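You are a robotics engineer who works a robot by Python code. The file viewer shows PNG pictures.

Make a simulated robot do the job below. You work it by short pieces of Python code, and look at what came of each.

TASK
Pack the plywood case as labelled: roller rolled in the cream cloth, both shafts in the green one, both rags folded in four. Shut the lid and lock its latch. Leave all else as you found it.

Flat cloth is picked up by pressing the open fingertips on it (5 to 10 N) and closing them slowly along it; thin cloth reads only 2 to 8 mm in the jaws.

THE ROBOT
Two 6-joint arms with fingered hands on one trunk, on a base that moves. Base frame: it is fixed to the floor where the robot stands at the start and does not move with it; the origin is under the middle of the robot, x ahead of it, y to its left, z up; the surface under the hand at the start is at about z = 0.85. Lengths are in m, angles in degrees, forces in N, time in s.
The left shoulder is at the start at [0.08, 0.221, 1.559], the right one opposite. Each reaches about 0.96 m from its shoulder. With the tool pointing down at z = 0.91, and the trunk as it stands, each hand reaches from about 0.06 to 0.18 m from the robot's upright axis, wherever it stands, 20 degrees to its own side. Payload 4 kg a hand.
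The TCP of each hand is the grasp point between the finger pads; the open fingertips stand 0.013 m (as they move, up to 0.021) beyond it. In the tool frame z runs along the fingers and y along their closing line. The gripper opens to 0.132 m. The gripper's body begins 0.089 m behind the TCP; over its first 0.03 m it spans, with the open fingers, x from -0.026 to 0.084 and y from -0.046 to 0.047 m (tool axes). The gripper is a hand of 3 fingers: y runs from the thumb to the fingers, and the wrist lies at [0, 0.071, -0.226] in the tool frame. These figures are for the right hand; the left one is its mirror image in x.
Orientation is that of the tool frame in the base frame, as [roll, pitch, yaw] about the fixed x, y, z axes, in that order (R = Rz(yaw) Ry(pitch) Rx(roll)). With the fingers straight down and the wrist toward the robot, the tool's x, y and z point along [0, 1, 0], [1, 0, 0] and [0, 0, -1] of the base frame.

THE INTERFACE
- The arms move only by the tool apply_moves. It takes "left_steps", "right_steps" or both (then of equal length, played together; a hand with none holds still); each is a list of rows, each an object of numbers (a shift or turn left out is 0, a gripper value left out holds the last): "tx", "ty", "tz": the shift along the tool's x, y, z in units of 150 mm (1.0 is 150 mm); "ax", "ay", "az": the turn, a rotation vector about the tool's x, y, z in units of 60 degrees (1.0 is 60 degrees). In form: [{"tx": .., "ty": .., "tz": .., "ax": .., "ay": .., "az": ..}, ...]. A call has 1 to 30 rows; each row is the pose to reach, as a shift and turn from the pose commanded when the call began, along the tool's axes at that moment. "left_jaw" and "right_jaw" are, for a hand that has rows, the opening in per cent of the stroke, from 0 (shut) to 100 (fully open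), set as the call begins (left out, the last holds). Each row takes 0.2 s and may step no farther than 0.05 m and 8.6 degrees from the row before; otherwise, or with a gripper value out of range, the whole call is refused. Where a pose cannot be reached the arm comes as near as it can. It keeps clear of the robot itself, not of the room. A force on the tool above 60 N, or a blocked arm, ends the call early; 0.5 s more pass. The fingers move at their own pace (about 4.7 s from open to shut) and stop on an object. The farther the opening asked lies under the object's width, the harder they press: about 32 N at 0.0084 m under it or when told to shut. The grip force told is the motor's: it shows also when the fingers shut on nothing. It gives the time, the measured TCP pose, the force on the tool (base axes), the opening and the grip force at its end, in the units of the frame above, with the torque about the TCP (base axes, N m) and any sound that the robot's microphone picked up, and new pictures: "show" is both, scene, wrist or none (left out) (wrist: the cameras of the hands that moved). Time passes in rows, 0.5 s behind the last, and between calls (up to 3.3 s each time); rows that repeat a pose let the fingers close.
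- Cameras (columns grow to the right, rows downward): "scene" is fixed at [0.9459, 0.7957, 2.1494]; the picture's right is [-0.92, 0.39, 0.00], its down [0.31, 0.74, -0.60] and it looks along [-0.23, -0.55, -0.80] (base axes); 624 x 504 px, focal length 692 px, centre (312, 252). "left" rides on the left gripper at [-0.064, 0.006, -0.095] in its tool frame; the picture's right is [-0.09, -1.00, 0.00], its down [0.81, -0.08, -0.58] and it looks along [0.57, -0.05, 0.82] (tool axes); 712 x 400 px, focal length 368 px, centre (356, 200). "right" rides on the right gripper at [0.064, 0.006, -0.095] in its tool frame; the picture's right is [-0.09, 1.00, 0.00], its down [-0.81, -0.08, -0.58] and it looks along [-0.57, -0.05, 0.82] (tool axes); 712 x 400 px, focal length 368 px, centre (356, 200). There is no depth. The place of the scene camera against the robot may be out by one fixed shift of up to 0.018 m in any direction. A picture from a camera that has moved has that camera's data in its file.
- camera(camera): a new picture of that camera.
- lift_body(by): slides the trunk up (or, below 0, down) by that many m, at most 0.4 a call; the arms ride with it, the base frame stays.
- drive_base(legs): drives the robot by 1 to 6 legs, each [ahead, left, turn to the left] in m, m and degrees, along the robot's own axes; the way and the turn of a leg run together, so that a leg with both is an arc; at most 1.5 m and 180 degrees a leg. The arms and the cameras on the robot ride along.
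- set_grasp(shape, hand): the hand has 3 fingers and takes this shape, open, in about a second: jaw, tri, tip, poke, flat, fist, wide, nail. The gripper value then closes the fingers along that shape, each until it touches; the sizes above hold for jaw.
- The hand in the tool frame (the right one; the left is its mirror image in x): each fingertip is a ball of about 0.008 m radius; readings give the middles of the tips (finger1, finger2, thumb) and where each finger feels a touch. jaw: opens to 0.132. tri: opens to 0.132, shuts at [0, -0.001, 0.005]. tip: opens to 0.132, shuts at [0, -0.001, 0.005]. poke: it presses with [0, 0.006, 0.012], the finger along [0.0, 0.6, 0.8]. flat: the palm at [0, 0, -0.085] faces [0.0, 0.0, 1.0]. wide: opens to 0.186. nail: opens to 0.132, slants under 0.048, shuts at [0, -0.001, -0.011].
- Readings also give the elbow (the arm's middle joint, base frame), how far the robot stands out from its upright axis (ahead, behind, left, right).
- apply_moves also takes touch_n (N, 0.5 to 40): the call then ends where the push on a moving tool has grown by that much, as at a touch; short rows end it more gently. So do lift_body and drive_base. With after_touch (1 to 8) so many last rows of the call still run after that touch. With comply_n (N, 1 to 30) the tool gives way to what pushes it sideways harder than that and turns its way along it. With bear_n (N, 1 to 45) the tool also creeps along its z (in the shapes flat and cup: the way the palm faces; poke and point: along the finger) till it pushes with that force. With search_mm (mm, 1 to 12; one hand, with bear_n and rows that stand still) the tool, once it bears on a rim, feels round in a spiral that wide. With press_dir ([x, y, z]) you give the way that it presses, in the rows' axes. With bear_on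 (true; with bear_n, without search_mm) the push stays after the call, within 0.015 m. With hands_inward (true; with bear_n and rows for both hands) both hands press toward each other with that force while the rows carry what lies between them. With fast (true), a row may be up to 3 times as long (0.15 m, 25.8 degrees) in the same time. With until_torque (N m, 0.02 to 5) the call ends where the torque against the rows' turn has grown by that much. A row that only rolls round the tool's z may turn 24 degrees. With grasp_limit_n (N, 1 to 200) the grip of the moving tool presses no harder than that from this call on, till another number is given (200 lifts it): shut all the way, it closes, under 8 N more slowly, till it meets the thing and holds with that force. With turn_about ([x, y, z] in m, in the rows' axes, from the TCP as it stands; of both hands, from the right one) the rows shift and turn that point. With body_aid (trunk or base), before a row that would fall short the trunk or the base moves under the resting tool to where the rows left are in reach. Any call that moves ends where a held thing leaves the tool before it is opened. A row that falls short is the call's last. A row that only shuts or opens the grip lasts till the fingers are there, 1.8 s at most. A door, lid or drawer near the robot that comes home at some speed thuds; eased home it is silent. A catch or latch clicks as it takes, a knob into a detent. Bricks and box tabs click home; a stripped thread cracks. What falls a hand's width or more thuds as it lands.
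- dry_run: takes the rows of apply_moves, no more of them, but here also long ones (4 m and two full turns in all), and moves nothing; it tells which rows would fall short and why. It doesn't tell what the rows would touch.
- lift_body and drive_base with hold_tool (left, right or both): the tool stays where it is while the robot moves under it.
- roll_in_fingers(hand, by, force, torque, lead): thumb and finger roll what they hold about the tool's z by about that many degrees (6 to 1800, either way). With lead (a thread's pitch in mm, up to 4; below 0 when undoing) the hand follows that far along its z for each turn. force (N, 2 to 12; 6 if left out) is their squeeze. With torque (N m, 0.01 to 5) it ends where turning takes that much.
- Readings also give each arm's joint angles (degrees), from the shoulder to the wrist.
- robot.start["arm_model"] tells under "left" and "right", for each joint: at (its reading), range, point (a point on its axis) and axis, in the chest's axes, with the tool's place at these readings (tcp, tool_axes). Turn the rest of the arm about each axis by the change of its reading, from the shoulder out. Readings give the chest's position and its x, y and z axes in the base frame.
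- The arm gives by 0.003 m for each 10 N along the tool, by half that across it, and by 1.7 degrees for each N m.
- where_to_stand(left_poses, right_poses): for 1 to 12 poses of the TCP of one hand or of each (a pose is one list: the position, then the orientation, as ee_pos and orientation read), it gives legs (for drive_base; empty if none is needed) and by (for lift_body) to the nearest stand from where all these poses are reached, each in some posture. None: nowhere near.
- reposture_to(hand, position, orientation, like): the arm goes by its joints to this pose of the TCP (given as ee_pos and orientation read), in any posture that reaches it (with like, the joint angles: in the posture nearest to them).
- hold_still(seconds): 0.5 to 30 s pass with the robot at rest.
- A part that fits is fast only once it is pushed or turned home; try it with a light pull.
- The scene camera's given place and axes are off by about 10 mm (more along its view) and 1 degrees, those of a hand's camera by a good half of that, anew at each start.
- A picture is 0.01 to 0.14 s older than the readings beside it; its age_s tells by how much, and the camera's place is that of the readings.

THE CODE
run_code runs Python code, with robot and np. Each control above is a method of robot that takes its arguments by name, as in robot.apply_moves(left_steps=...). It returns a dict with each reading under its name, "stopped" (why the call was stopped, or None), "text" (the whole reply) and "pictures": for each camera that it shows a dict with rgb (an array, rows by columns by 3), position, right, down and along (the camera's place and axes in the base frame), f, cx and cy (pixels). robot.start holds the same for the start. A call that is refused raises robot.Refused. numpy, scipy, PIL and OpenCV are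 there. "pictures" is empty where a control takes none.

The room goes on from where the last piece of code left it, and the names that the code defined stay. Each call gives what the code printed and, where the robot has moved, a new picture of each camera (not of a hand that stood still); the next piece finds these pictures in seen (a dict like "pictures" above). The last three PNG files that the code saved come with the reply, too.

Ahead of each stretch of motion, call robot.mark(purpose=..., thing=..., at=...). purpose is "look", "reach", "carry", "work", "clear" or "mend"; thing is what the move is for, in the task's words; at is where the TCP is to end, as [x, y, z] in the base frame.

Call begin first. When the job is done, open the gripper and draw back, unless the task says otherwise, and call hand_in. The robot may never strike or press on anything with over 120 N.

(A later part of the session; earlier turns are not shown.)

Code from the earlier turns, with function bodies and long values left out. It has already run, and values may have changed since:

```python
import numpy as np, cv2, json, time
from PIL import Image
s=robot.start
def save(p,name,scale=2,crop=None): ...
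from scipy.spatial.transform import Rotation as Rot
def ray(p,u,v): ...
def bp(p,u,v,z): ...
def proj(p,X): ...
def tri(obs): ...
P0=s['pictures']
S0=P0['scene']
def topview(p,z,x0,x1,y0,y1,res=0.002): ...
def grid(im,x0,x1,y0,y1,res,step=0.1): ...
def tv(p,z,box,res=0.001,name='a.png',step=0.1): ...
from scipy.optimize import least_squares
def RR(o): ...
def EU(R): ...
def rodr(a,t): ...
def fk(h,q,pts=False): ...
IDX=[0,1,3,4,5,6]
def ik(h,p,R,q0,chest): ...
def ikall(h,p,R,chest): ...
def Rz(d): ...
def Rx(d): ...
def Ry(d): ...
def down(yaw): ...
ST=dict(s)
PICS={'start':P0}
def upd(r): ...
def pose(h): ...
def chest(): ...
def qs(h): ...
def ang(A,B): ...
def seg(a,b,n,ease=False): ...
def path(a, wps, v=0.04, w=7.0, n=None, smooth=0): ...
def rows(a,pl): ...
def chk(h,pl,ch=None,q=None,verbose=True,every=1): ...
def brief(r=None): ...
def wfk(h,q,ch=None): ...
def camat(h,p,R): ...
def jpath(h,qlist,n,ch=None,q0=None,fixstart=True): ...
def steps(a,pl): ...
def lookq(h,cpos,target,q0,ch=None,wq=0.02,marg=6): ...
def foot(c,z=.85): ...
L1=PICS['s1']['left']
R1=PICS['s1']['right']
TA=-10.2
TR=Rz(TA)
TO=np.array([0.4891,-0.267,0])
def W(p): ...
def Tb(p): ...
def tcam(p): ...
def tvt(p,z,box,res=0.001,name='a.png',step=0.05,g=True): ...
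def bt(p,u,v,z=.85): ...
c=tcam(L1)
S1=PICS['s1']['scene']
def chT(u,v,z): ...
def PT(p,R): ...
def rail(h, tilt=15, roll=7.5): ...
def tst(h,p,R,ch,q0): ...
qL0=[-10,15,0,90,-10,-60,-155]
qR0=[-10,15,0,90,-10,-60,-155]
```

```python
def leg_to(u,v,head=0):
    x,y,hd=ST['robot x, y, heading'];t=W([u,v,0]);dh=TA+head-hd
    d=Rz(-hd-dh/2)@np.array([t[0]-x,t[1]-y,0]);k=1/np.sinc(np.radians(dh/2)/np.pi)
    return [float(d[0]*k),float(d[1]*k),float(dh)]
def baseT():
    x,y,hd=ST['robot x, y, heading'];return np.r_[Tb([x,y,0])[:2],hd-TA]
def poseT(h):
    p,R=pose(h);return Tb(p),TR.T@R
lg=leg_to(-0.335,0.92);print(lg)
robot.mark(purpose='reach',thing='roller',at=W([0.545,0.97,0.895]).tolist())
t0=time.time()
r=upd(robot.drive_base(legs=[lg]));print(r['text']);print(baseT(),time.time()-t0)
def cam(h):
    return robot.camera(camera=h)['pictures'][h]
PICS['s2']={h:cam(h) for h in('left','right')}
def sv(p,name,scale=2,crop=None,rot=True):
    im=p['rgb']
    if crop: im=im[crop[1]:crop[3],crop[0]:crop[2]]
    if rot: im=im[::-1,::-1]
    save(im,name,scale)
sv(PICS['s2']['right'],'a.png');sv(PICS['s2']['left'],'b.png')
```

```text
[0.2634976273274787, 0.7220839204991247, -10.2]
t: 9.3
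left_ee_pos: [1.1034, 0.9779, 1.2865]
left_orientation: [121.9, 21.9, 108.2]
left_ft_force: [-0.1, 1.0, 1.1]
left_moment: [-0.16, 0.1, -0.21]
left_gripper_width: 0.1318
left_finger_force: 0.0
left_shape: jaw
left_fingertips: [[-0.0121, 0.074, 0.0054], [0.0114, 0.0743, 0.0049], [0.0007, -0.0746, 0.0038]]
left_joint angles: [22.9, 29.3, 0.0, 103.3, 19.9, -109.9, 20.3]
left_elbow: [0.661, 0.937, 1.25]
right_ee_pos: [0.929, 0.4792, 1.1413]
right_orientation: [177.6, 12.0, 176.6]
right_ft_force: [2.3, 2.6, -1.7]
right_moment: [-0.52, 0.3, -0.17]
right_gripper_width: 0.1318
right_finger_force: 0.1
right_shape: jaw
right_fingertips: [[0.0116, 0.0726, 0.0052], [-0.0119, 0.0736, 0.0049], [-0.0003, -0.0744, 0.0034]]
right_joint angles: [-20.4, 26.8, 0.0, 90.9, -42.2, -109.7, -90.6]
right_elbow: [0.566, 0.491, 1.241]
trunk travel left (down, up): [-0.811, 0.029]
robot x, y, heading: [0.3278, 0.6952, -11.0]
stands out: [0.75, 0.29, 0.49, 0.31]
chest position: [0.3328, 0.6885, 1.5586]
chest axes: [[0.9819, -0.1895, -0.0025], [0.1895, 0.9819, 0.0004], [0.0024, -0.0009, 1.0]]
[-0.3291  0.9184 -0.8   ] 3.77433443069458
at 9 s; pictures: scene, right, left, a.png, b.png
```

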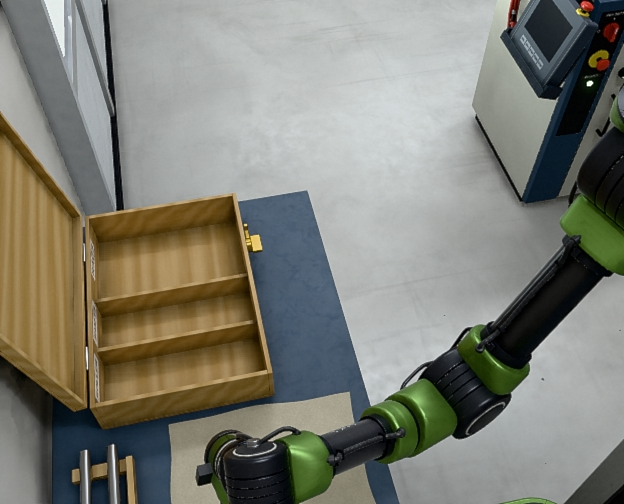

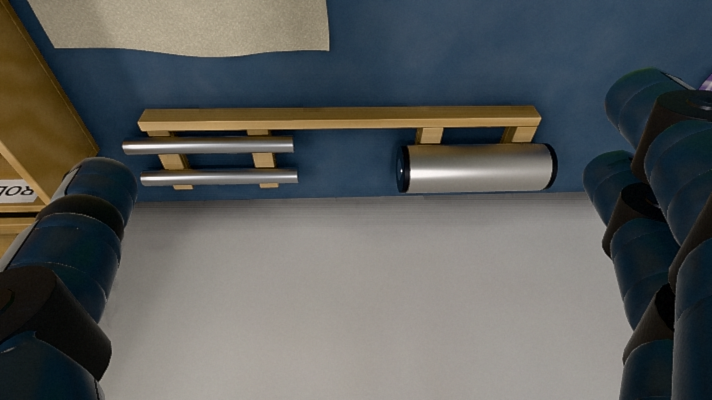

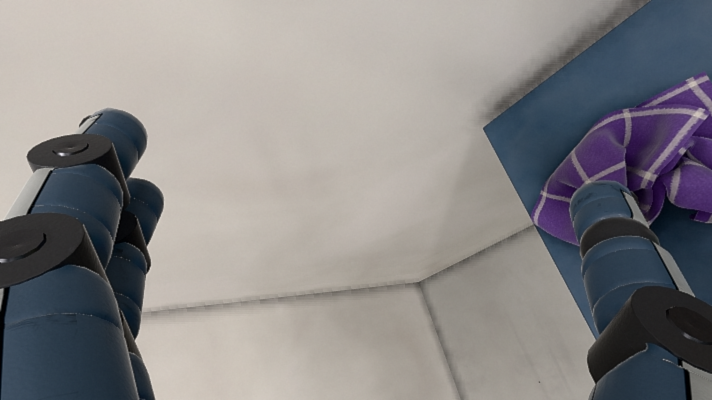

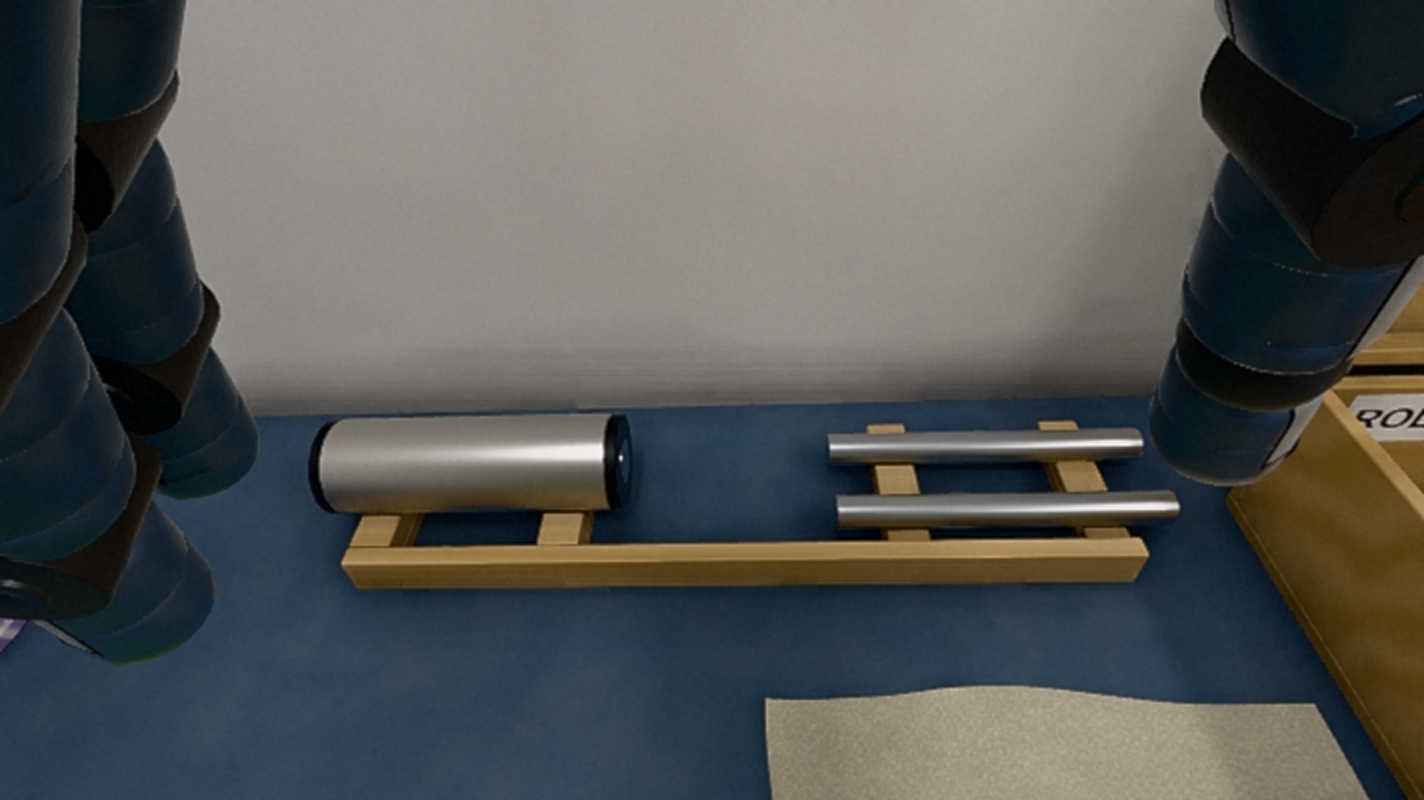

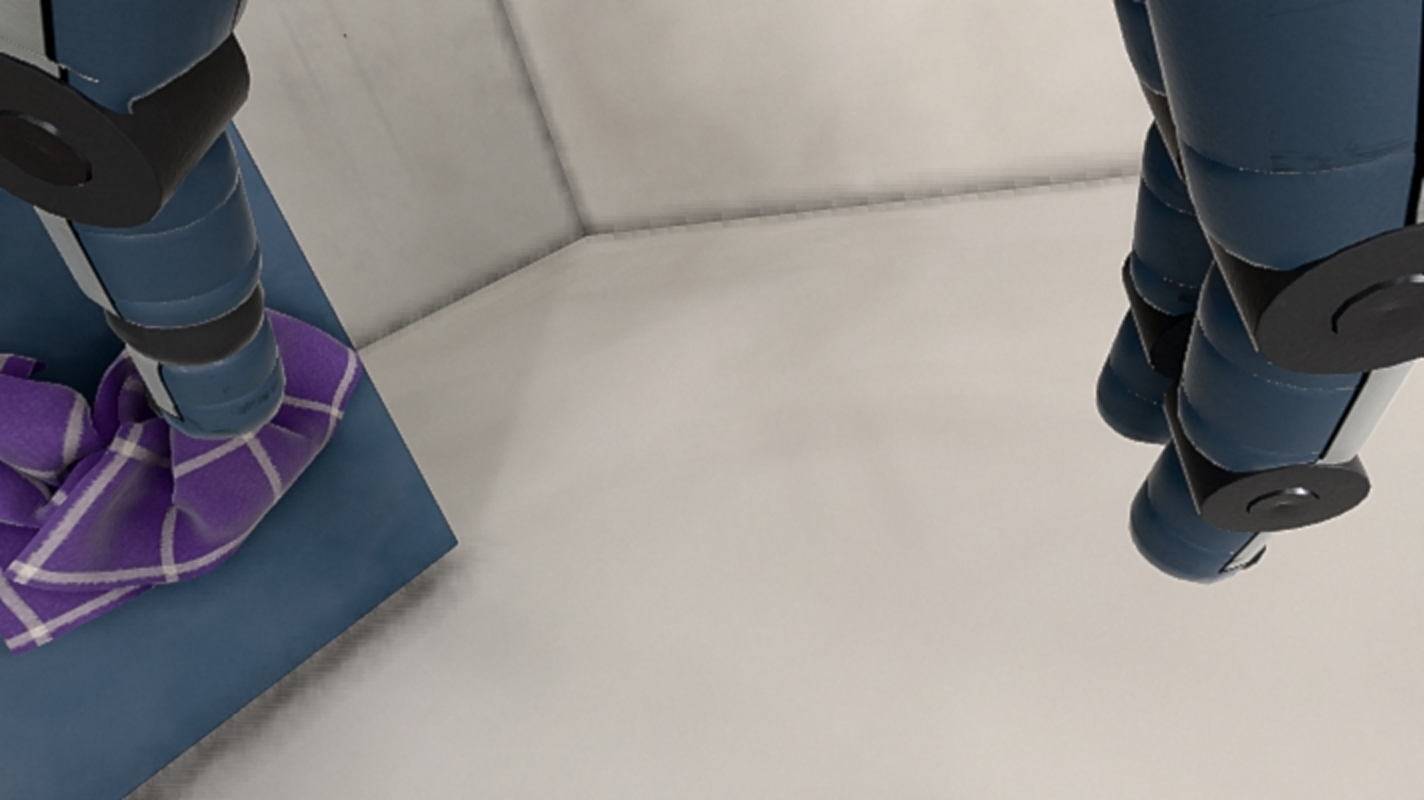

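```python
R2=PICS['s2']['right'];L2=PICS['s2']['left']
def rr(x,y,sc=2): return (712-x/sc,400-y/sc)
def T3(obs):
    X,e=tri(obs);return Tb(X),e
print('creamFL',bt(R2,*rr(765,699)),bt(L1,513,39),'creamFR',bt(R2,*rr(1315,704)),bt(S0,422/2.5,1061/2.5))
print('rail bl',bt(R2,*rr(358,589)),bt(L1,390,87),T3([(R2,*rr(358,589)),(L1,390,87)]))
print('rail tl',T3([(R2,*rr(342,564)),(L1,382.4,84)]))
print('rail br',bt(R2,*rr(1135,581)))
print('case BLb',bt(R2,*rr(1227,500)))
print('table back',bt(R2,*rr(260,417)),bt(R2,*rr(1140,397)),bt(L2,*rr(458,543)),bt(L1,280,118))
print('roller end',T3([(R2,*rr(622,458)),(L1,438,1)]))
def plane(p,a,b):
    n=np.cross(ray(p,*a),ray(p,*b));n/=np.linalg.norm(n);n=n@TR;return n,Tb(p['position'])
def cylfit(lines,v,x0):
    PL=[plane(*l) for l in lines]
    def f(x): return [abs(n@(np.array([x[0],v,x[1]])-o))-x[2] for n,o in PL]
    r=least_squares(f,x0);return r.x,r.fun
print('roller',cylfit([(R2,rr(340,419),rr(610,414)),(R2,rr(335,513),rr(605,510)),(L1,(260+475/5,240/5),(260+722/5,2/5)),(L1,(260+555/5,357/5),(260+890/5,82/5))],0.97,[.55,.89,.03]))
for z in(.875,.88,.885):
    print(z,'shaft near',bt(R2,*rr(837,511),z),bt(R2,*rr(1178,505),z),'far',bt(R2,*rr(829,449),z),bt(R2,*rr(1143,443),z))
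sv(R2,'a.png',6,(380,90,570,210));sv(R2,'b.png',6,(110,90,310,210))
```

```text
creamFL [0.3906 0.8048 0.85  ] [0.4025 0.8002 0.85  ] creamFR [0.3905 0.5357 0.85  ] [0.4188 0.5369 0.85  ]
rail bl [0.4561 1.0482 0.85  ] [0.4684 1.0397 0.85  ] (array([0.4318, 1.014 , 0.8922]), [array([-6.8,  2.2]), array([-2.4,  3. ])])
rail tl (array([0.4417, 1.0236, 0.9003]), [array([-6.8,  1.8]), array([-2.4,  2.9])])
rail br [0.4605 0.595  0.85  ]
case BLb [0.518  0.5191 0.85  ]
table back [0.6073 1.1864 0.85  ] [0.6116 0.5358 0.85  ] [0.6154 1.4489 0.85  ] [0.6177 1.4474 0.85  ]
roller end (array([0.5771, 0.9056, 0.8312]), [array([-0. ,  0.1]), array([-0.,  0.])])
roller (array([0.4237, 0.9965, 0.0205]), array([-0.0006, -0.0003,  0.0006,  0.0003]))
0.875 shaft near [0.4924 0.7606 0.875 ] [0.4946 0.5667 0.875 ] far [0.5423 0.7613 0.875 ] [0.5436 0.5676 0.875 ]
0.88 shaft near [0.4885 0.7612 0.88  ] [0.4907 0.5701 0.88  ] far [0.5376 0.7619 0.88  ] [0.5389 0.571  0.88  ]
0.885 shaft near [0.4845 0.7618 0.885 ] [0.4867 0.5735 0.885 ] far [0.5329 0.7625 0.885 ] [0.5342 0.5744 0.885 ]
at 9 s; pictures: a.png, b.png
```

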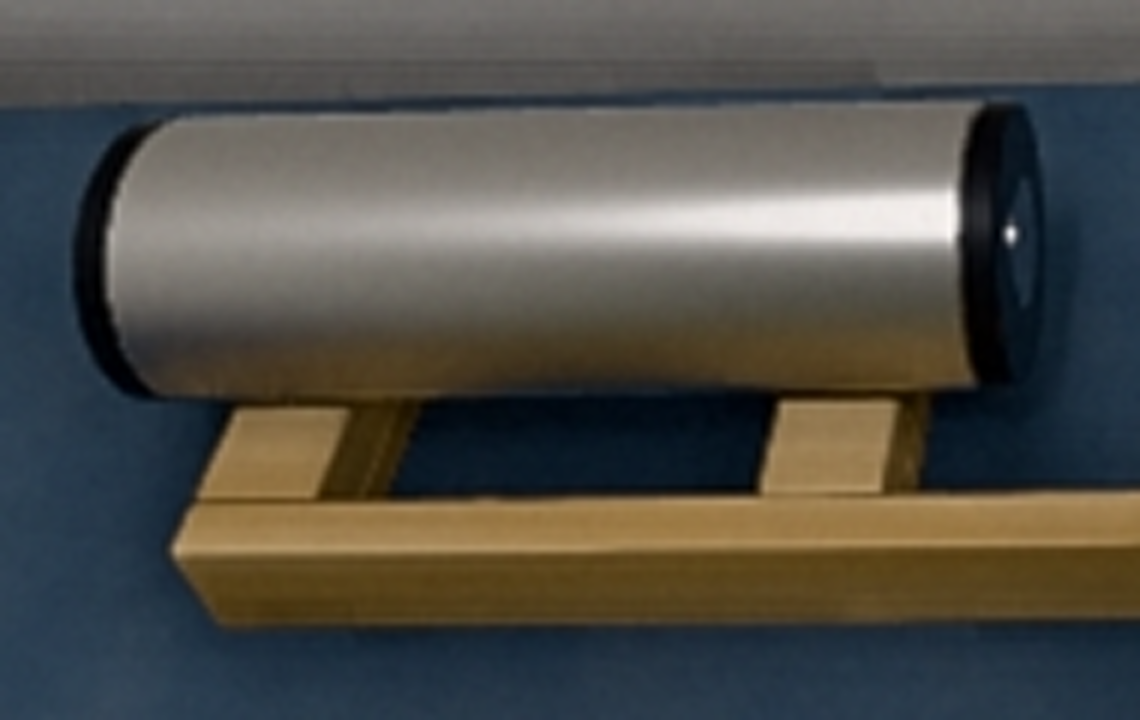

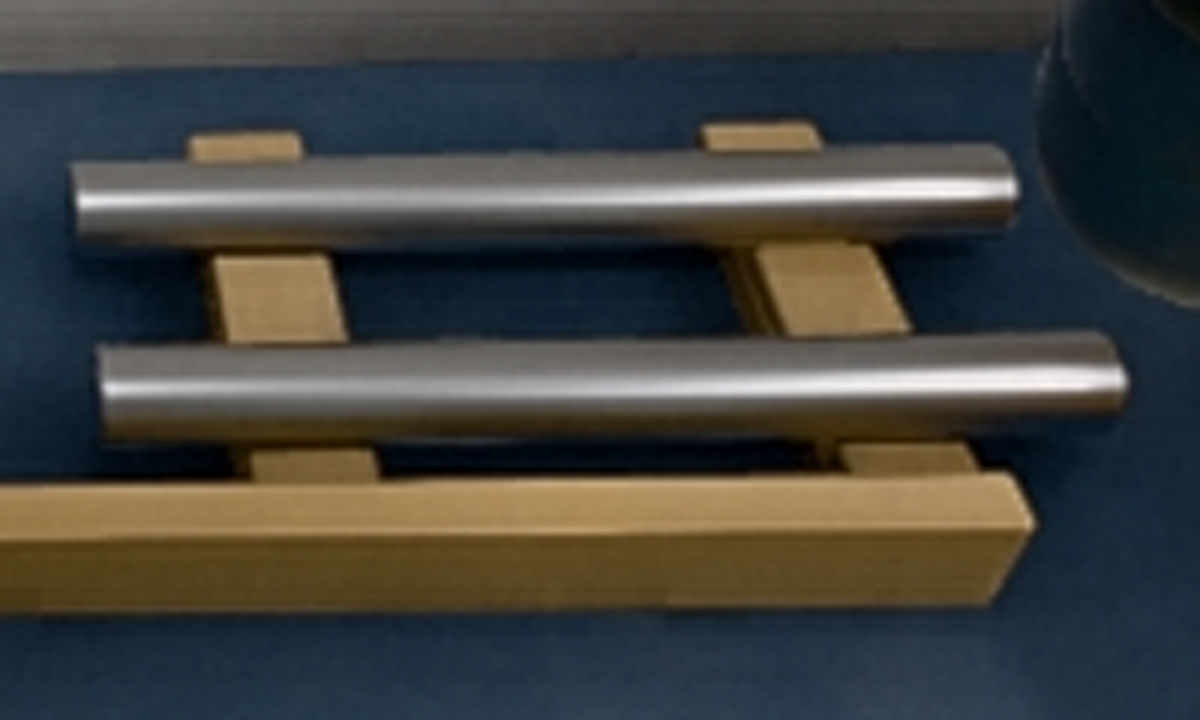

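```python
def toolcam(h,p,st):
    P,R=np.array(st[h+'_ee_pos']),RR(st[h+'_orientation'])
    return dict(position=R.T@(np.array(p['position'])-P),right=R.T@p['right'],down=R.T@p['down'],along=R.T@p['along'],f=p['f'],cx=p['cx'],cy=p['cy'])
def sphere_outline(c,X,r):
    o=np.array(c['position']);d=np.array(X)-o;D=np.linalg.norm(d);d/=D
    a=np.cross(d,[0,0,1.]);a/=np.linalg.norm(a);b=np.cross(d,a);t=np.linspace(0,2*np.pi,60)
    sn=r/D;return proj(c,o+np.sqrt(1-sn*sn)*d+sn*(np.outer(np.cos(t),a)+np.outer(np.sin(t),b)))
ims=[]
for h,p in(('left',L2),('right',P0['right'])):
    st=ST if h=='left' else s
    c=toolcam(h,p,st);print(h,c)
    im=cv2.resize(p['rgb'],None,fx=4,fy=4,interpolation=cv2.INTER_CUBIC)
    im=np.clip((im/255.)**0.6*255,0,255).astype(np.uint8)
    for X in st[h+'_fingertips']:
        o=sphere_outline(c,X,0.008);cv2.polylines(im,[(o*4).astype(np.int32)],True,(255,0,0),1);print(proj(c,X))
    ims.append(np.hstack([im[200:1100,150:800],im[200:1100,2200:2848]]))
Image.fromarray(ims[0]).save('a.png');Image.fromarray(ims[1]).save('b.png')
```

```text
left {'position': array([-0.0632,  0.0069, -0.0955]), 'right': array([-0.0931, -0.9956,  0.0016]), 'down': array([ 0.8146, -0.0771, -0.5748]), 'along': array([ 0.5725, -0.0522,  0.8182]), 'f': 367.7, 'cx': 356.0, 'cy': 200.0}
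[113.4718 126.7631]
[131.9813 193.4583]
[583.0017 203.714 ]
right {'position': array([ 0.0629,  0.0055, -0.0958]), 'right': array([-0.093 ,  0.9956, -0.002 ]), 'down': array([-0.8141, -0.0771, -0.5757]), 'along': array([-0.5733, -0.052 ,  0.8176]), 'f': 367.7, 'cx': 356.0, 'cy': 200.0}
[597.7261 126.9168]
[581.1696 192.929 ]
[132.2943 201.498 ]
at 9 s; pictures: a.png, b.png
```

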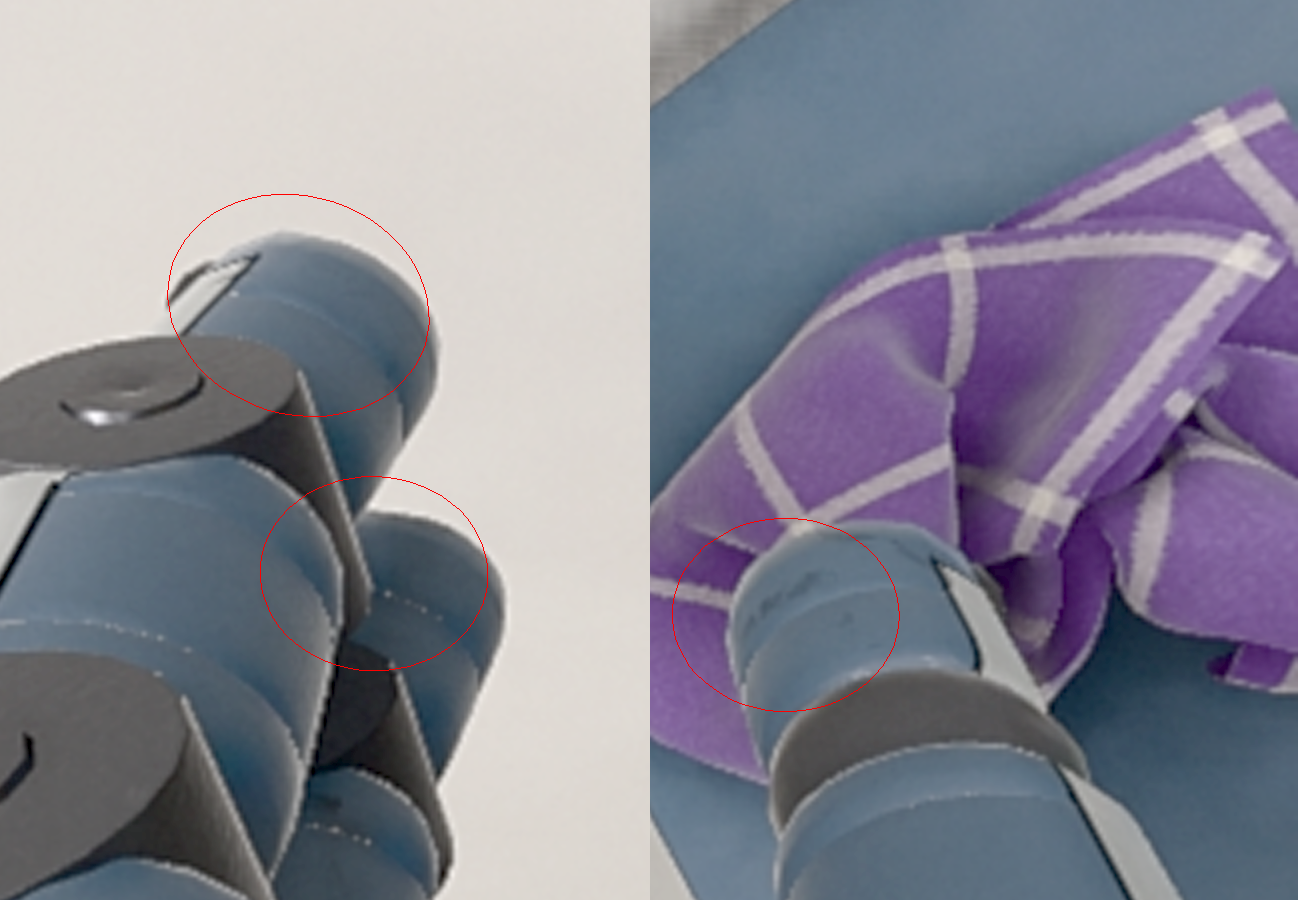

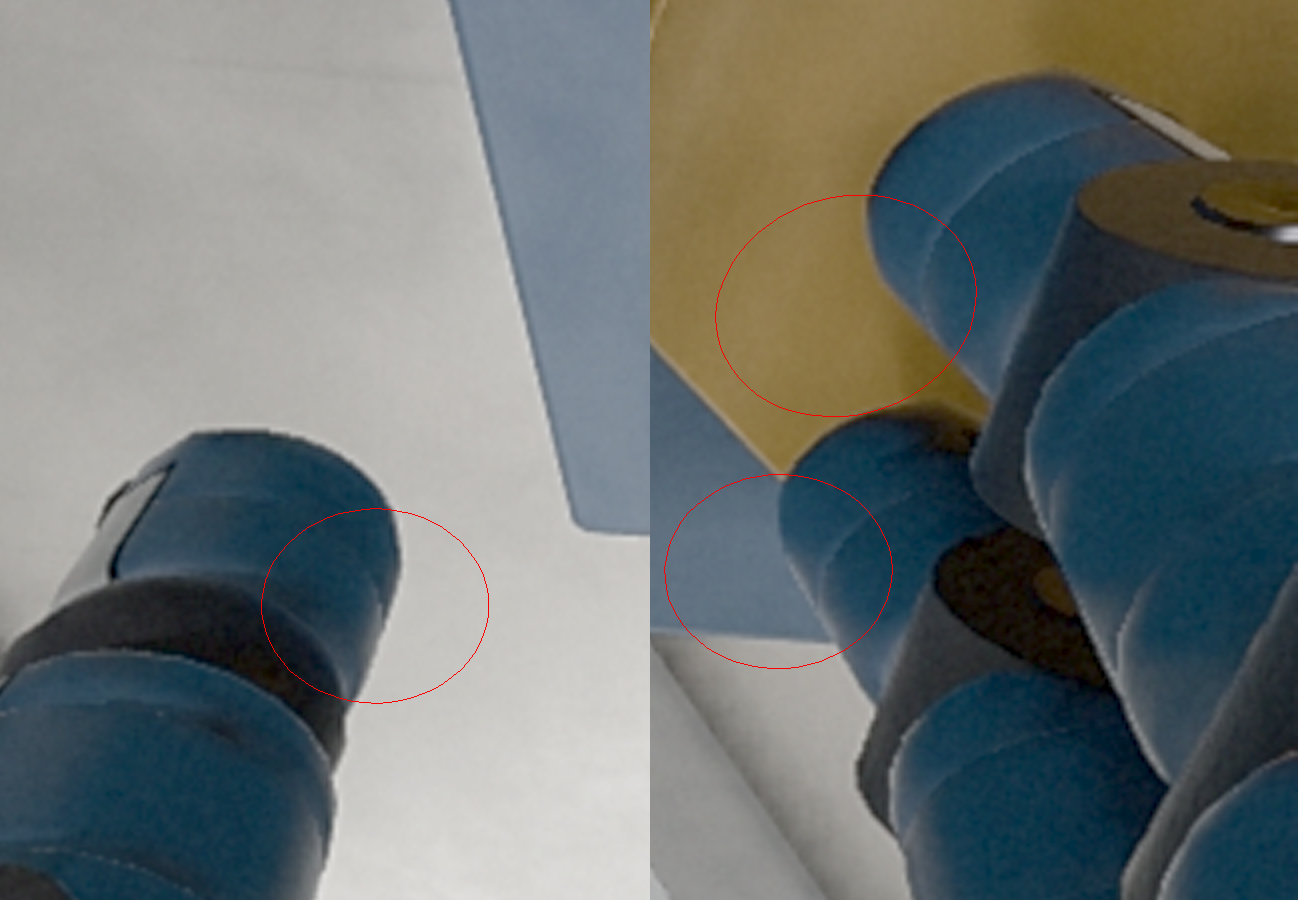

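```python
def ikT(h,p,R,q0,ch=None):
    return ik(h,*PT(p,R),q0,ch or chest())
def jto(h,p,R,q0,n,via=(),ch=None,start=None):
    # joint-space path that ends exactly at the table-frame pose
    q,e=ikT(h,p,R,q0,ch)
    if e>1.5: print('IK err',h,e,np.round(q))
    pl=jpath(h,list(via)+[q],n,ch)
    a=start or pose(h);a0=wfk(h,qs(h),ch);dp=a[0]-a0[0];dR=Rot.from_matrix(a[1]@a0[1].T).as_rotvec()
    pl=[(pp+dp*(1-(i+1)/n),Rot.from_rotvec(dR*(1-(i+1)/n)).as_matrix()@RR_) for i,(pp,RR_) in enumerate(pl)]
    return pl
def showpl(pl,every=2):
    for p,R in pl[::every]+[pl[-1]]:
        tips=np.array([Tb(p+R@[0,y,.013]) for y in(.082,-.082)]);print(Tb(p),'z',np.round(R[:,2]@TR,2),'y',np.round(R[:,1]@TR,2),'maxu %.3f minz %.3f'%(tips[:,0].max(),tips[:,2].min()))
c=chest();dz=-0.21;ch=(c[0]+[0,0,dz],c[1])
stL=(pose('left')[0]+[0,0,dz],pose('left')[1]);stR=(pose('right')[0]+[0,0,dz],pose('right')[1])
pl=jto('left',[0.48,0.97,0.99],Ry(-22)@down(180),[-12,40,0,60,-10,-40,-160],28,ch=ch,start=stL)
pr=jto('right',[0.07,0.75,1.03],Ry(-5)@down(160),[-12,10,0,130,-20,-90,-150],28,ch=ch,start=stR)
print(steps(stL,pl),steps(stR,pr));showpl(pl,3);showpl(pr,3)
chk('left',pl,ch);chk('right',pr,ch)
print(ikT('left',[0.535,0.97,0.89],Ry(-22)@down(180),[-12,40,0,60,-10,-40,-160],ch))
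```

```text
(np.float64(0.0218), np.float64(8.31)) (np.float64(0.0104), np.float64(2.43))
[0.3991 1.3188 1.0808] z [ 0.88  0.18 -0.45] y [0.33 0.44 0.83] maxu 0.438 minz 1.007
[0.4363 1.2675 1.0906] z [ 0.94 -0.01 -0.34] y [0.34 0.15 0.93] maxu 0.476 minz 1.010
[0.4613 1.2107 1.0932] z [ 0.93 -0.22 -0.29] y [ 0.26 -0.16  0.95] maxu 0.495 minz 1.011
[0.4748 1.1531 1.0873] z [ 0.86 -0.41 -0.31] y [ 0.1  -0.45  0.89] maxu 0.494 minz 1.011
[0.4787 1.0997 1.0727] z [ 0.74 -0.55 -0.39] y [-0.12 -0.67  0.73] maxu 0.498 minz 1.008
[0.4765 1.0548 1.0517] z [ 0.6  -0.61 -0.52] y [-0.36 -0.78  0.51] maxu 0.514 minz 1.004
[0.4721 1.0208 1.028 ] z [ 0.46 -0.58 -0.67] y [-0.6  -0.76  0.24] maxu 0.528 minz 1.000
[0.4695 0.9976 1.0065] z [ 0.37 -0.45 -0.82] y [-0.8  -0.61 -0.03] maxu 0.539 minz 0.994
[0.4717 0.9825 0.9924] z [ 0.33 -0.24 -0.91] y [-0.91 -0.34 -0.24] maxu 0.551 minz 0.961
[0.48 0.97 0.99] z [ 0.37  0.   -0.93] y [-0.93  0.   -0.37] maxu 0.561 minz 0.947
[0.48 0.97 0.99] z [ 0.37  0.   -0.93] y [-0.93  0.   -0.37] maxu 0.561 minz 0.947
[0.2935 0.8126 0.9337] z [ 0.19  0.08 -0.98] y [-0.16  0.99  0.05] maxu 0.309 minz 0.917
[0.2709 0.8123 0.9416] z [ 0.16  0.11 -0.98] y [-0.27  0.96  0.06] maxu 0.295 minz 0.924
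[0.2472 0.8102 0.9504] z [ 0.13  0.12 -0.98] y [-0.38  0.92  0.07] maxu 0.280 minz 0.932
[0.2227 0.8064 0.9599] z [ 0.1   0.13 -0.99] y [-0.49  0.87  0.07] maxu 0.264 minz 0.942
[0.1975 0.8007 0.9701] z [ 0.08  0.13 -0.99] y [-0.59  0.81  0.06] maxu 0.247 minz 0.952
[0.172  0.7934 0.9808] z [ 0.07  0.12 -0.99] y [-0.68  0.73  0.04] maxu 0.229 minz 0.964
[0.1464 0.7845 0.9922] z [ 0.06  0.1  -0.99] y [-0.76  0.65  0.02] maxu 0.210 minz 0.978
[0.1207 0.7742 1.0041] z [ 0.06  0.07 -1.  ] y [-0.83  0.55 -0.01] maxu 0.190 minz 0.990
[0.0953 0.7627 1.0166] z [ 0.07  0.04 -1.  ] y [-0.89  0.45 -0.04] maxu 0.169 minz 1.000
[0.0702 0.7501 1.0299] z [ 0.09 -0.   -1.  ] y [-0.94  0.34 -0.08] maxu 0.148 minz 1.010
[0.0702 0.7501 1.0299] z [ 0.09 -0.   -1.  ] y [-0.94  0.34 -0.08] maxu 0.148 minz 1.010
left n 28 bad [] qend [ -15.   39.   72.  -18.  -52. -161.] min [ -15.   30.   72.  -18. -107. -161.] max [ 21.  39. 101.  18. -52.  14.]
right n 28 bad [] qend [ -20.    1.  148.  -27. -109. -158.] min [ -20.    1.   92.  -41. -109. -158.] max [ -20.   26.  148.  -27. -109.  -93.]
(array([ -13.7429,   50.57  ,    0.    ,   34.3523,  -29.2707,  -26.7724, -146.4708]), np.float64(4.239944612424148e-09))
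at 9 s; pictures: none, as the robot has not moved
```

```python
def go(L=None,R=None,show='wrist',aL=None,aR=None,pr=True,**kw):
    a={}
    if L is not None: a['left_steps']=rows(aL or pose('left'),L)
    if R is not None: a['right_steps']=rows(aR or pose('right'),R)
    if show: a['show']=show
    t0=time.time();r=upd(robot.apply_moves(**a,**kw))
    if pr: rep(r,[h for h,x in(('left',L),('right',R)) if x is not None],time.time()-t0)
    return r
KNOWN=('t:','left_','right_','trunk travel','robot x','stands out','chest ')
def rep(r,hs=('left','right'),dt=0):
    print('t',r.get('t'),'stopped',r.get('stopped'),'wall %.0f'%dt)
    for l in r['text'].split('\n'):
        if not l.startswith(KNOWN) or 'touch' in l or 'mean' in l: print('  >',l)
    for h in hs:
        p,R=poseT(h);print(' ',h,p,'z',np.round(R[:,2],3),'y',np.round(R[:,1],3),'F',np.round(np.array(ST[h+'_ft_force'])@TR,1),'w',ST[h+'_gripper_width'],'g',ST[h+'_finger_force'],'q',np.round(qs(h)[IDX]))
def dry(L=None,R=None):
    a={}
    if L is not None: a['left_steps']=rows(pose('left'),L)
    if R is not None: a['right_steps']=rows(pose('right'),R)
    t=robot.dry_run(**a)['text'];ok='every row is in reach' in t
    if not ok: print(t)
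    return ok
def snap(name,hs=('left','right','scene')):
    PICS[name]={h:cam(h) for h in hs};PICS[name]['st']=dict(ST);return PICS[name]
robot.mark(purpose='reach',thing='roller',at=W([0.535,0.97,0.895]).tolist())
r=upd(robot.lift_body(by=-0.21));rep(r)
pl=jto('left',[0.48,0.97,0.99],Ry(-22)@down(180),[-12,40,0,60,-10,-40,-160],29)
pr=jto('right',[0.13,0.72,1.02],Ry(-5)@down(160),[-12,10,0,130,-20,-90,-150],29)
print(steps(pose('left'),pl),steps(pose('right'),pr))
if dry(pl,pr):
    r=go(pl,pr,left_jaw=72,right_jaw=100)
    p=snap('s3');sv(p['left'],'a.png',rot=False);sv(p['right'],'b.png',rot=False)
```

```text
t 12.5 stopped None wall 0
  left [0.3843 1.3358 1.076 ] z [ 0.84   0.23  -0.491] y [0.314 0.532 0.786] F [-0.1  1.   1.4] w 0.1318 g 0.1 q [  23.   29.  103.   20. -110.   20.]
  right [0.3007 0.814  0.9319] z [ 0.202  0.063 -0.977] y [-0.126  0.991  0.038] F [ 1.6  2.7 -1.6] w 0.1318 g 0.1 q [ -20.   27.   91.  -42. -110.  -91.]
(np.float64(0.021), np.float64(8.03)) (np.float64(0.0083), np.float64(2.39))
left hand would fall short: row 25, 26, 27, 28, 29 (row 25: joint 6 at its end (1 is at the shoulder); short by 0.002 m and 47.0 degrees; another posture of the arm reaches the last pose; with body_aid the robot looks for a place from which the rows are in reach)
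left fingertips at the last pose, as now bent (base frame): [[1.07, 0.626, 0.957], [1.066, 0.603, 0.957], [1.204, 0.59, 1.013]]
right fingertips at the last pose, as now bent (base frame): [[0.676, 0.445, 1.008], [0.688, 0.465, 1.008], [0.81, 0.38, 1.021]]
at 13 s; pictures: scene, right, left
```

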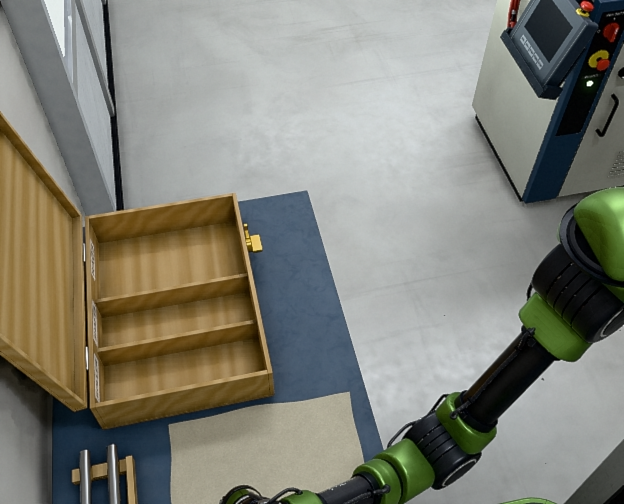

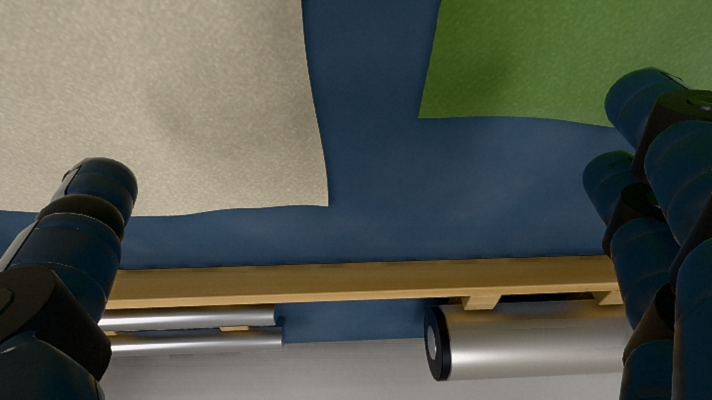

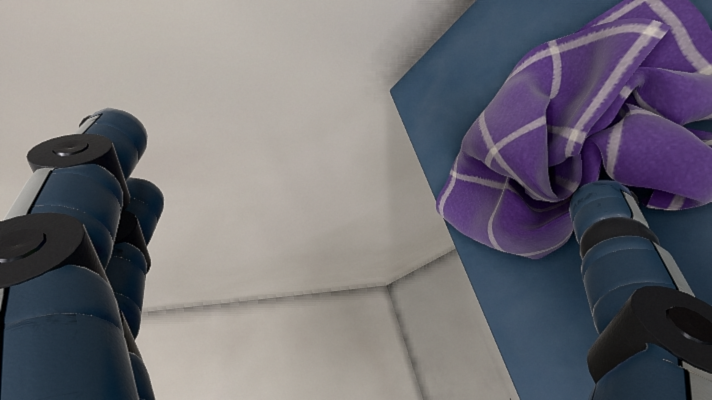

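```python
p=snap('s2b')
def rows(a,pl):
    out=[];prev=np.zeros(3)
    for p,R in pl:
        t=a[1].T@(p-a[0])/0.15;r=np.degrees(Rot.from_matrix(a[1].T@R).as_rotvec());n=np.linalg.norm(r)
        if n>90:
            r2=r*(n-360)/n
            if np.linalg.norm(r2-prev)<np.linalg.norm(r-prev): r=r2
        prev=r;r=r/60
        out.append(dict(tx=float(t[0]),ty=float(t[1]),tz=float(t[2]),ax=float(r[0]),ay=float(r[1]),az=float(r[2])))
    return out
rw=rows(pose('left'),pl);print(np.array([[x['ax'],x['ay'],x['az']] for x in rw[20:]])*60)
print(dry(pl,pr));rep(ST)
```

```text
[[-12.7966 -70.3838 136.0726]
 [-12.362  -72.3694 143.7721]
 [-11.757  -74.1042 151.596 ]
 [-10.9613 -75.551  159.5478]
 [ -9.9507 -76.6657 167.6307]
 [ -8.6963 -77.3953 175.8474]
 [ -7.1634 -77.6765 184.1992]
 [ -5.31   -77.4328 192.6849]
 [ -3.0854 -76.5718 201.2994]]
True
t 12.5 stopped None wall 0
  left [0.3843 1.3358 1.076 ] z [ 0.84   0.23  -0.491] y [0.314 0.532 0.786] F [-0.1  1.   1.4] w 0.1318 g 0.1 q [  23.   29.  103.   20. -110.   20.]
  right [0.3007 0.814  0.9319] z [ 0.202  0.063 -0.977] y [-0.126  0.991  0.038] F [ 1.6  2.7 -1.6] w 0.1318 g 0.1 q [ -20.   27.   91.  -42. -110.  -91.]
at 13 s; pictures: scene
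```

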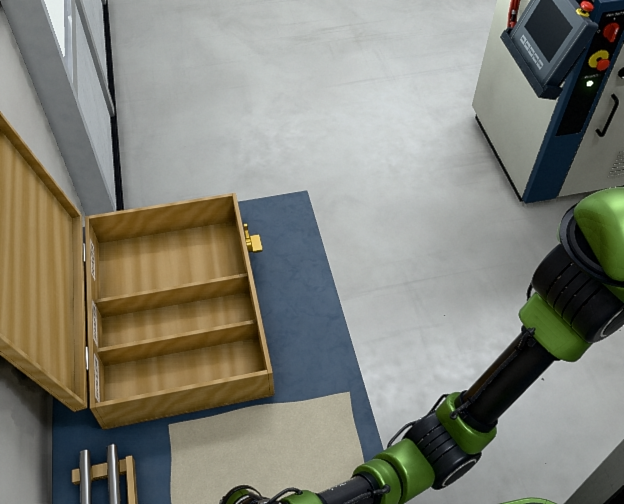

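```python
pl=jto('left',[0.48,0.97,0.99],Ry(-22)@down(180),[-12,40,0,60,-10,-40,-160],30)
pr=jto('right',[0.13,0.72,1.02],Ry(-5)@down(160),[-12,10,0,130,-20,-90,-150],30)
robot.mark(purpose='reach',thing='roller',at=W([0.535,0.97,0.895]).tolist())
if dry(pl,pr):
    r=go(pl,pr,left_jaw=72,right_jaw=100)
    p=snap('s3');sv(p['left'],'a.png',rot=False);sv(p['right'],'b.png',rot=False)
```

```text
t 19.8 stopped None wall 9
  > left joints allow a turn about the tool's z of: [0.0, -120.0]
  > right joints allow a turn about the tool's z of: [30.0, -10.0]
  left [0.4808 0.9693 0.9893] z [ 0.371  0.    -0.928] y [-0.928 -0.    -0.371] F [-2.4 -1.3 -3.4] w 0.0949 g 0.0 q [ -15.   39.   74.  -18.  -53. -161.]
  right [0.1307 0.7192 1.0185] z [ 0.086  0.002 -0.996] y [-0.938  0.338 -0.08 ] F [ 1.9  3.8 -2.6] w 0.1318 g 0.1 q [ -11.    5.  140.  -20. -103. -162.]
at 20 s; pictures: scene, right, left, a.png, b.png
```

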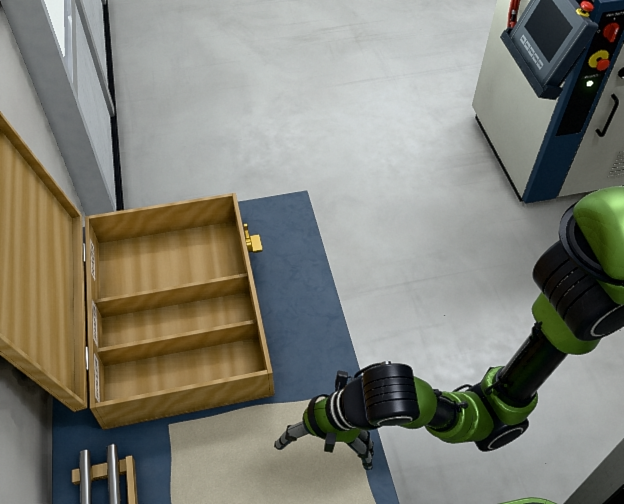

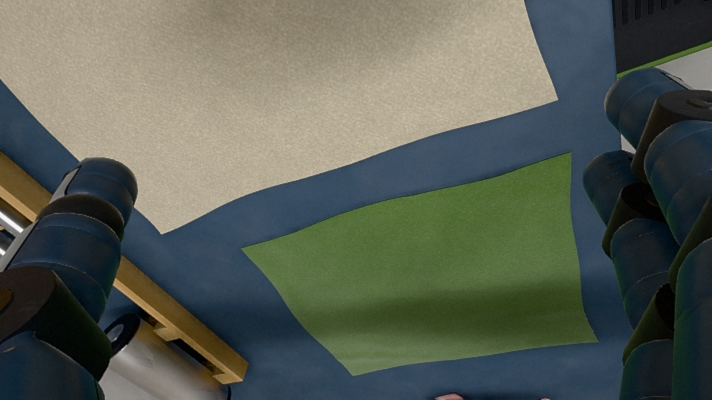

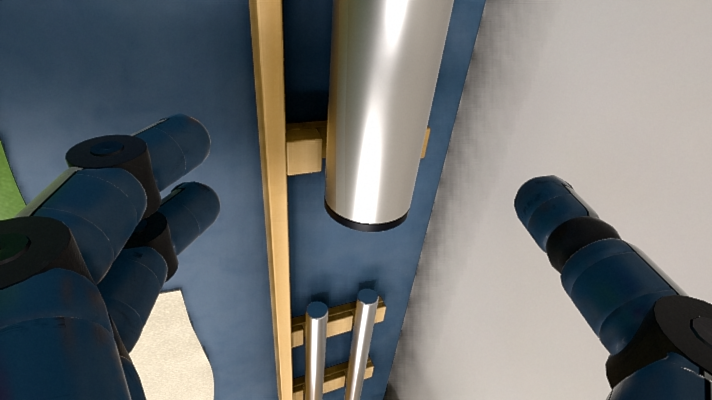

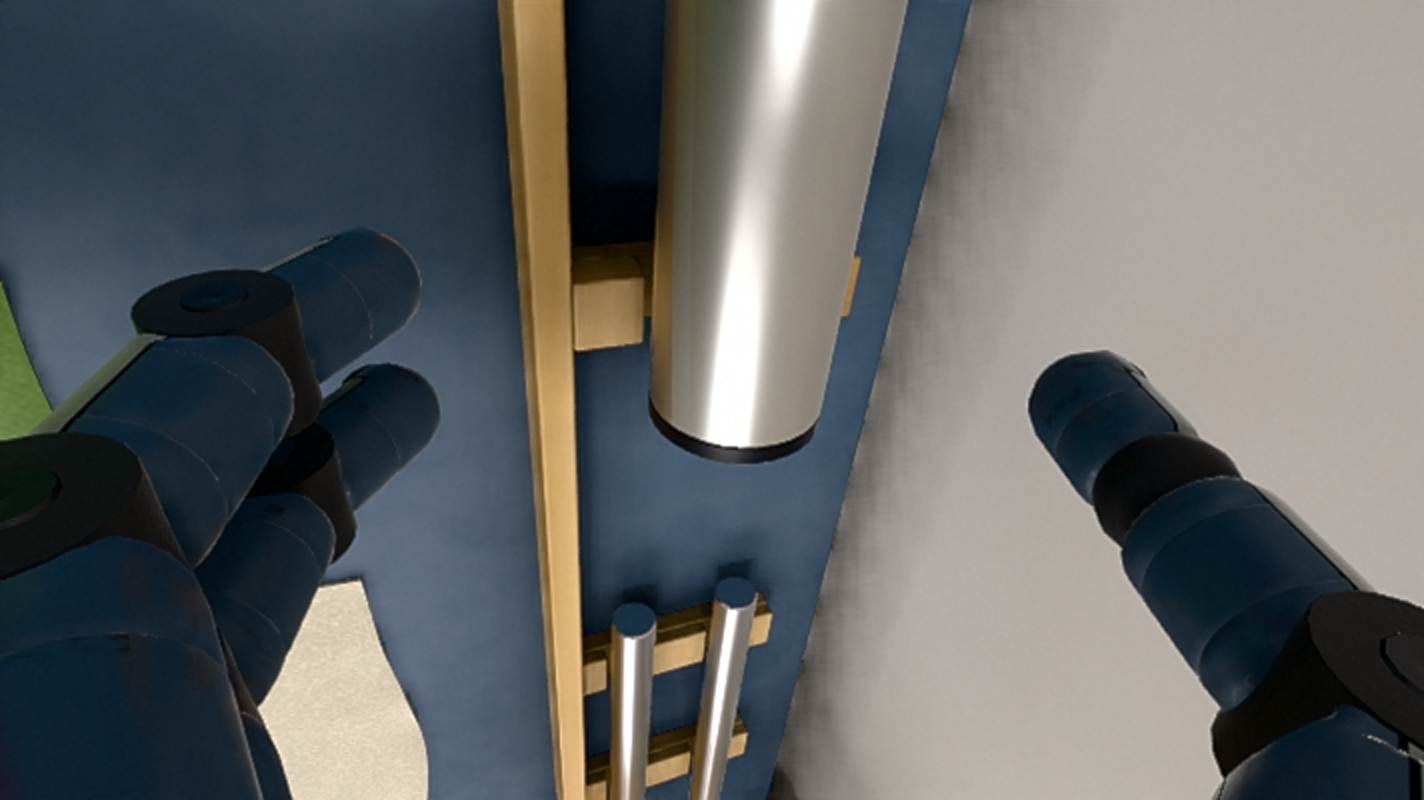

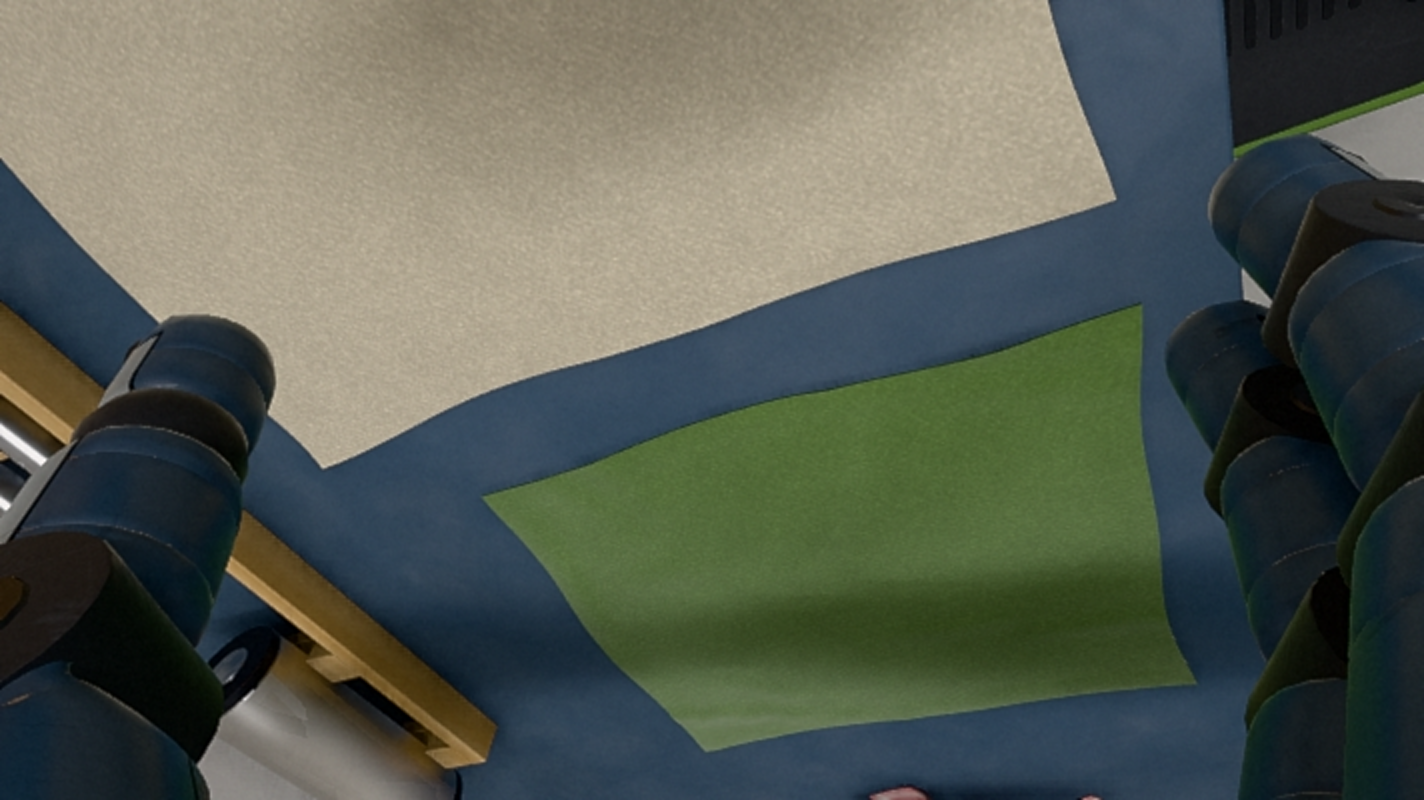

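```python
R3=PICS['s3']['right'];L3=PICS['s3']['left'];R2b=PICS['s2b']['right'];L2b=PICS['s2b']['left']
V={'S':('scene',S0),'R0':('right',P0['right']),'L0':('left',P0['left']),'R1':('right',R1),'L1':('left',L1),'R2':('right',R2),'L2':('left',L2),'R2b':('right',R2b),'L2b':('left',L2b),'R3':('right',R3),'L3':('left',L3)}
OBS=[('tFR','R0',181,182),('tFR','S',307.2,190.8),('cNR','L0',318,170),('cNR','S',349.6,392),('cNL','L0',261,395),('cNL','R3',558,99.5),
('cFR','S',168.8,424.4),('cFR','R2',*rr(1315,704)),('cFL','L1',513,39),('cFL','R2',*rr(765,699)),('cFL','R3',162.5,234),('cFL','R2b',328,205.5),('cFL','L3',180.5,290),
('gNR','R3',571,152),('gNL','R3',598,342),('gFL','R3',353.5,375.5),('gFR','R3',241.5,248),('gFR','R2b',419.5,117.5),
('gNR','L1',552.5,298.5),('gNL','L1',403,316),('gFL','L1',377,160.5),('gFR','L1',495.5,93),
('rbl','L1',390,87),('rbl','R2',*rr(358,589)),('rbl','R3',248.5,363.5),('rtl','L1',382.4,84),('rtl','R2',*rr(342,564)),('rtl','R3',243,381),
('tBL','L1',280,118),('tBL','L2',*rr(458,543)),('tBL','L2b',390,91),
('kFR','R1',118,42.5),('kFR','S',235,193.2),('kBL','R1',492,303.5),('kBL','S',90.4,407.6),('kBR','R1',178,285),('kBR','S',85.6,216.8),
('kBLb','R2',*rr(1227,500)),('kBLb','S',103.2,428.8),('rtr','R2',*rr(1149,553)),('rtr','S',331/2.5,1141/2.5),
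('s1L','L3',317,310),('s2L','L3',368,296.5),('s1L','R2',*rr(837,511)),('s2L','R2',*rr(829,449)),('s1L','R2b',275,315),('s2L','R2b',282,338)]
def montage(obs,name,r=10,z=9,cols=8):
    T=[]
    for n,v,x,y in obs:
        im=V[v][1]['rgb'];M=np.array([[1/z,0,x-r-0.5+0.5/z],[0,1/z,y-r-0.5+0.5/z]])
        t=cv2.warpAffine(np.ascontiguousarray(im),M,(2*r*z,2*r*z),flags=cv2.INTER_CUBIC|cv2.WARP_INVERSE_MAP)
        t=np.clip((t/255.)**0.7*255,0,255).astype(np.uint8)
        cv2.circle(t,(r*z,r*z),3,(255,0,0),-1);cv2.putText(t,n+' '+v,(2,14),0,.5,(255,255,0),1);T.append(t)
    while len(T)%cols: T.append(np.zeros_like(T[0]))
    Image.fromarray(np.vstack([np.hstack(T[i:i+cols]) for i in range(0,len(T),cols)])).save(name)
montage(OBS,'a.png')
```

```text
at 20 s; pictures: a.png
```

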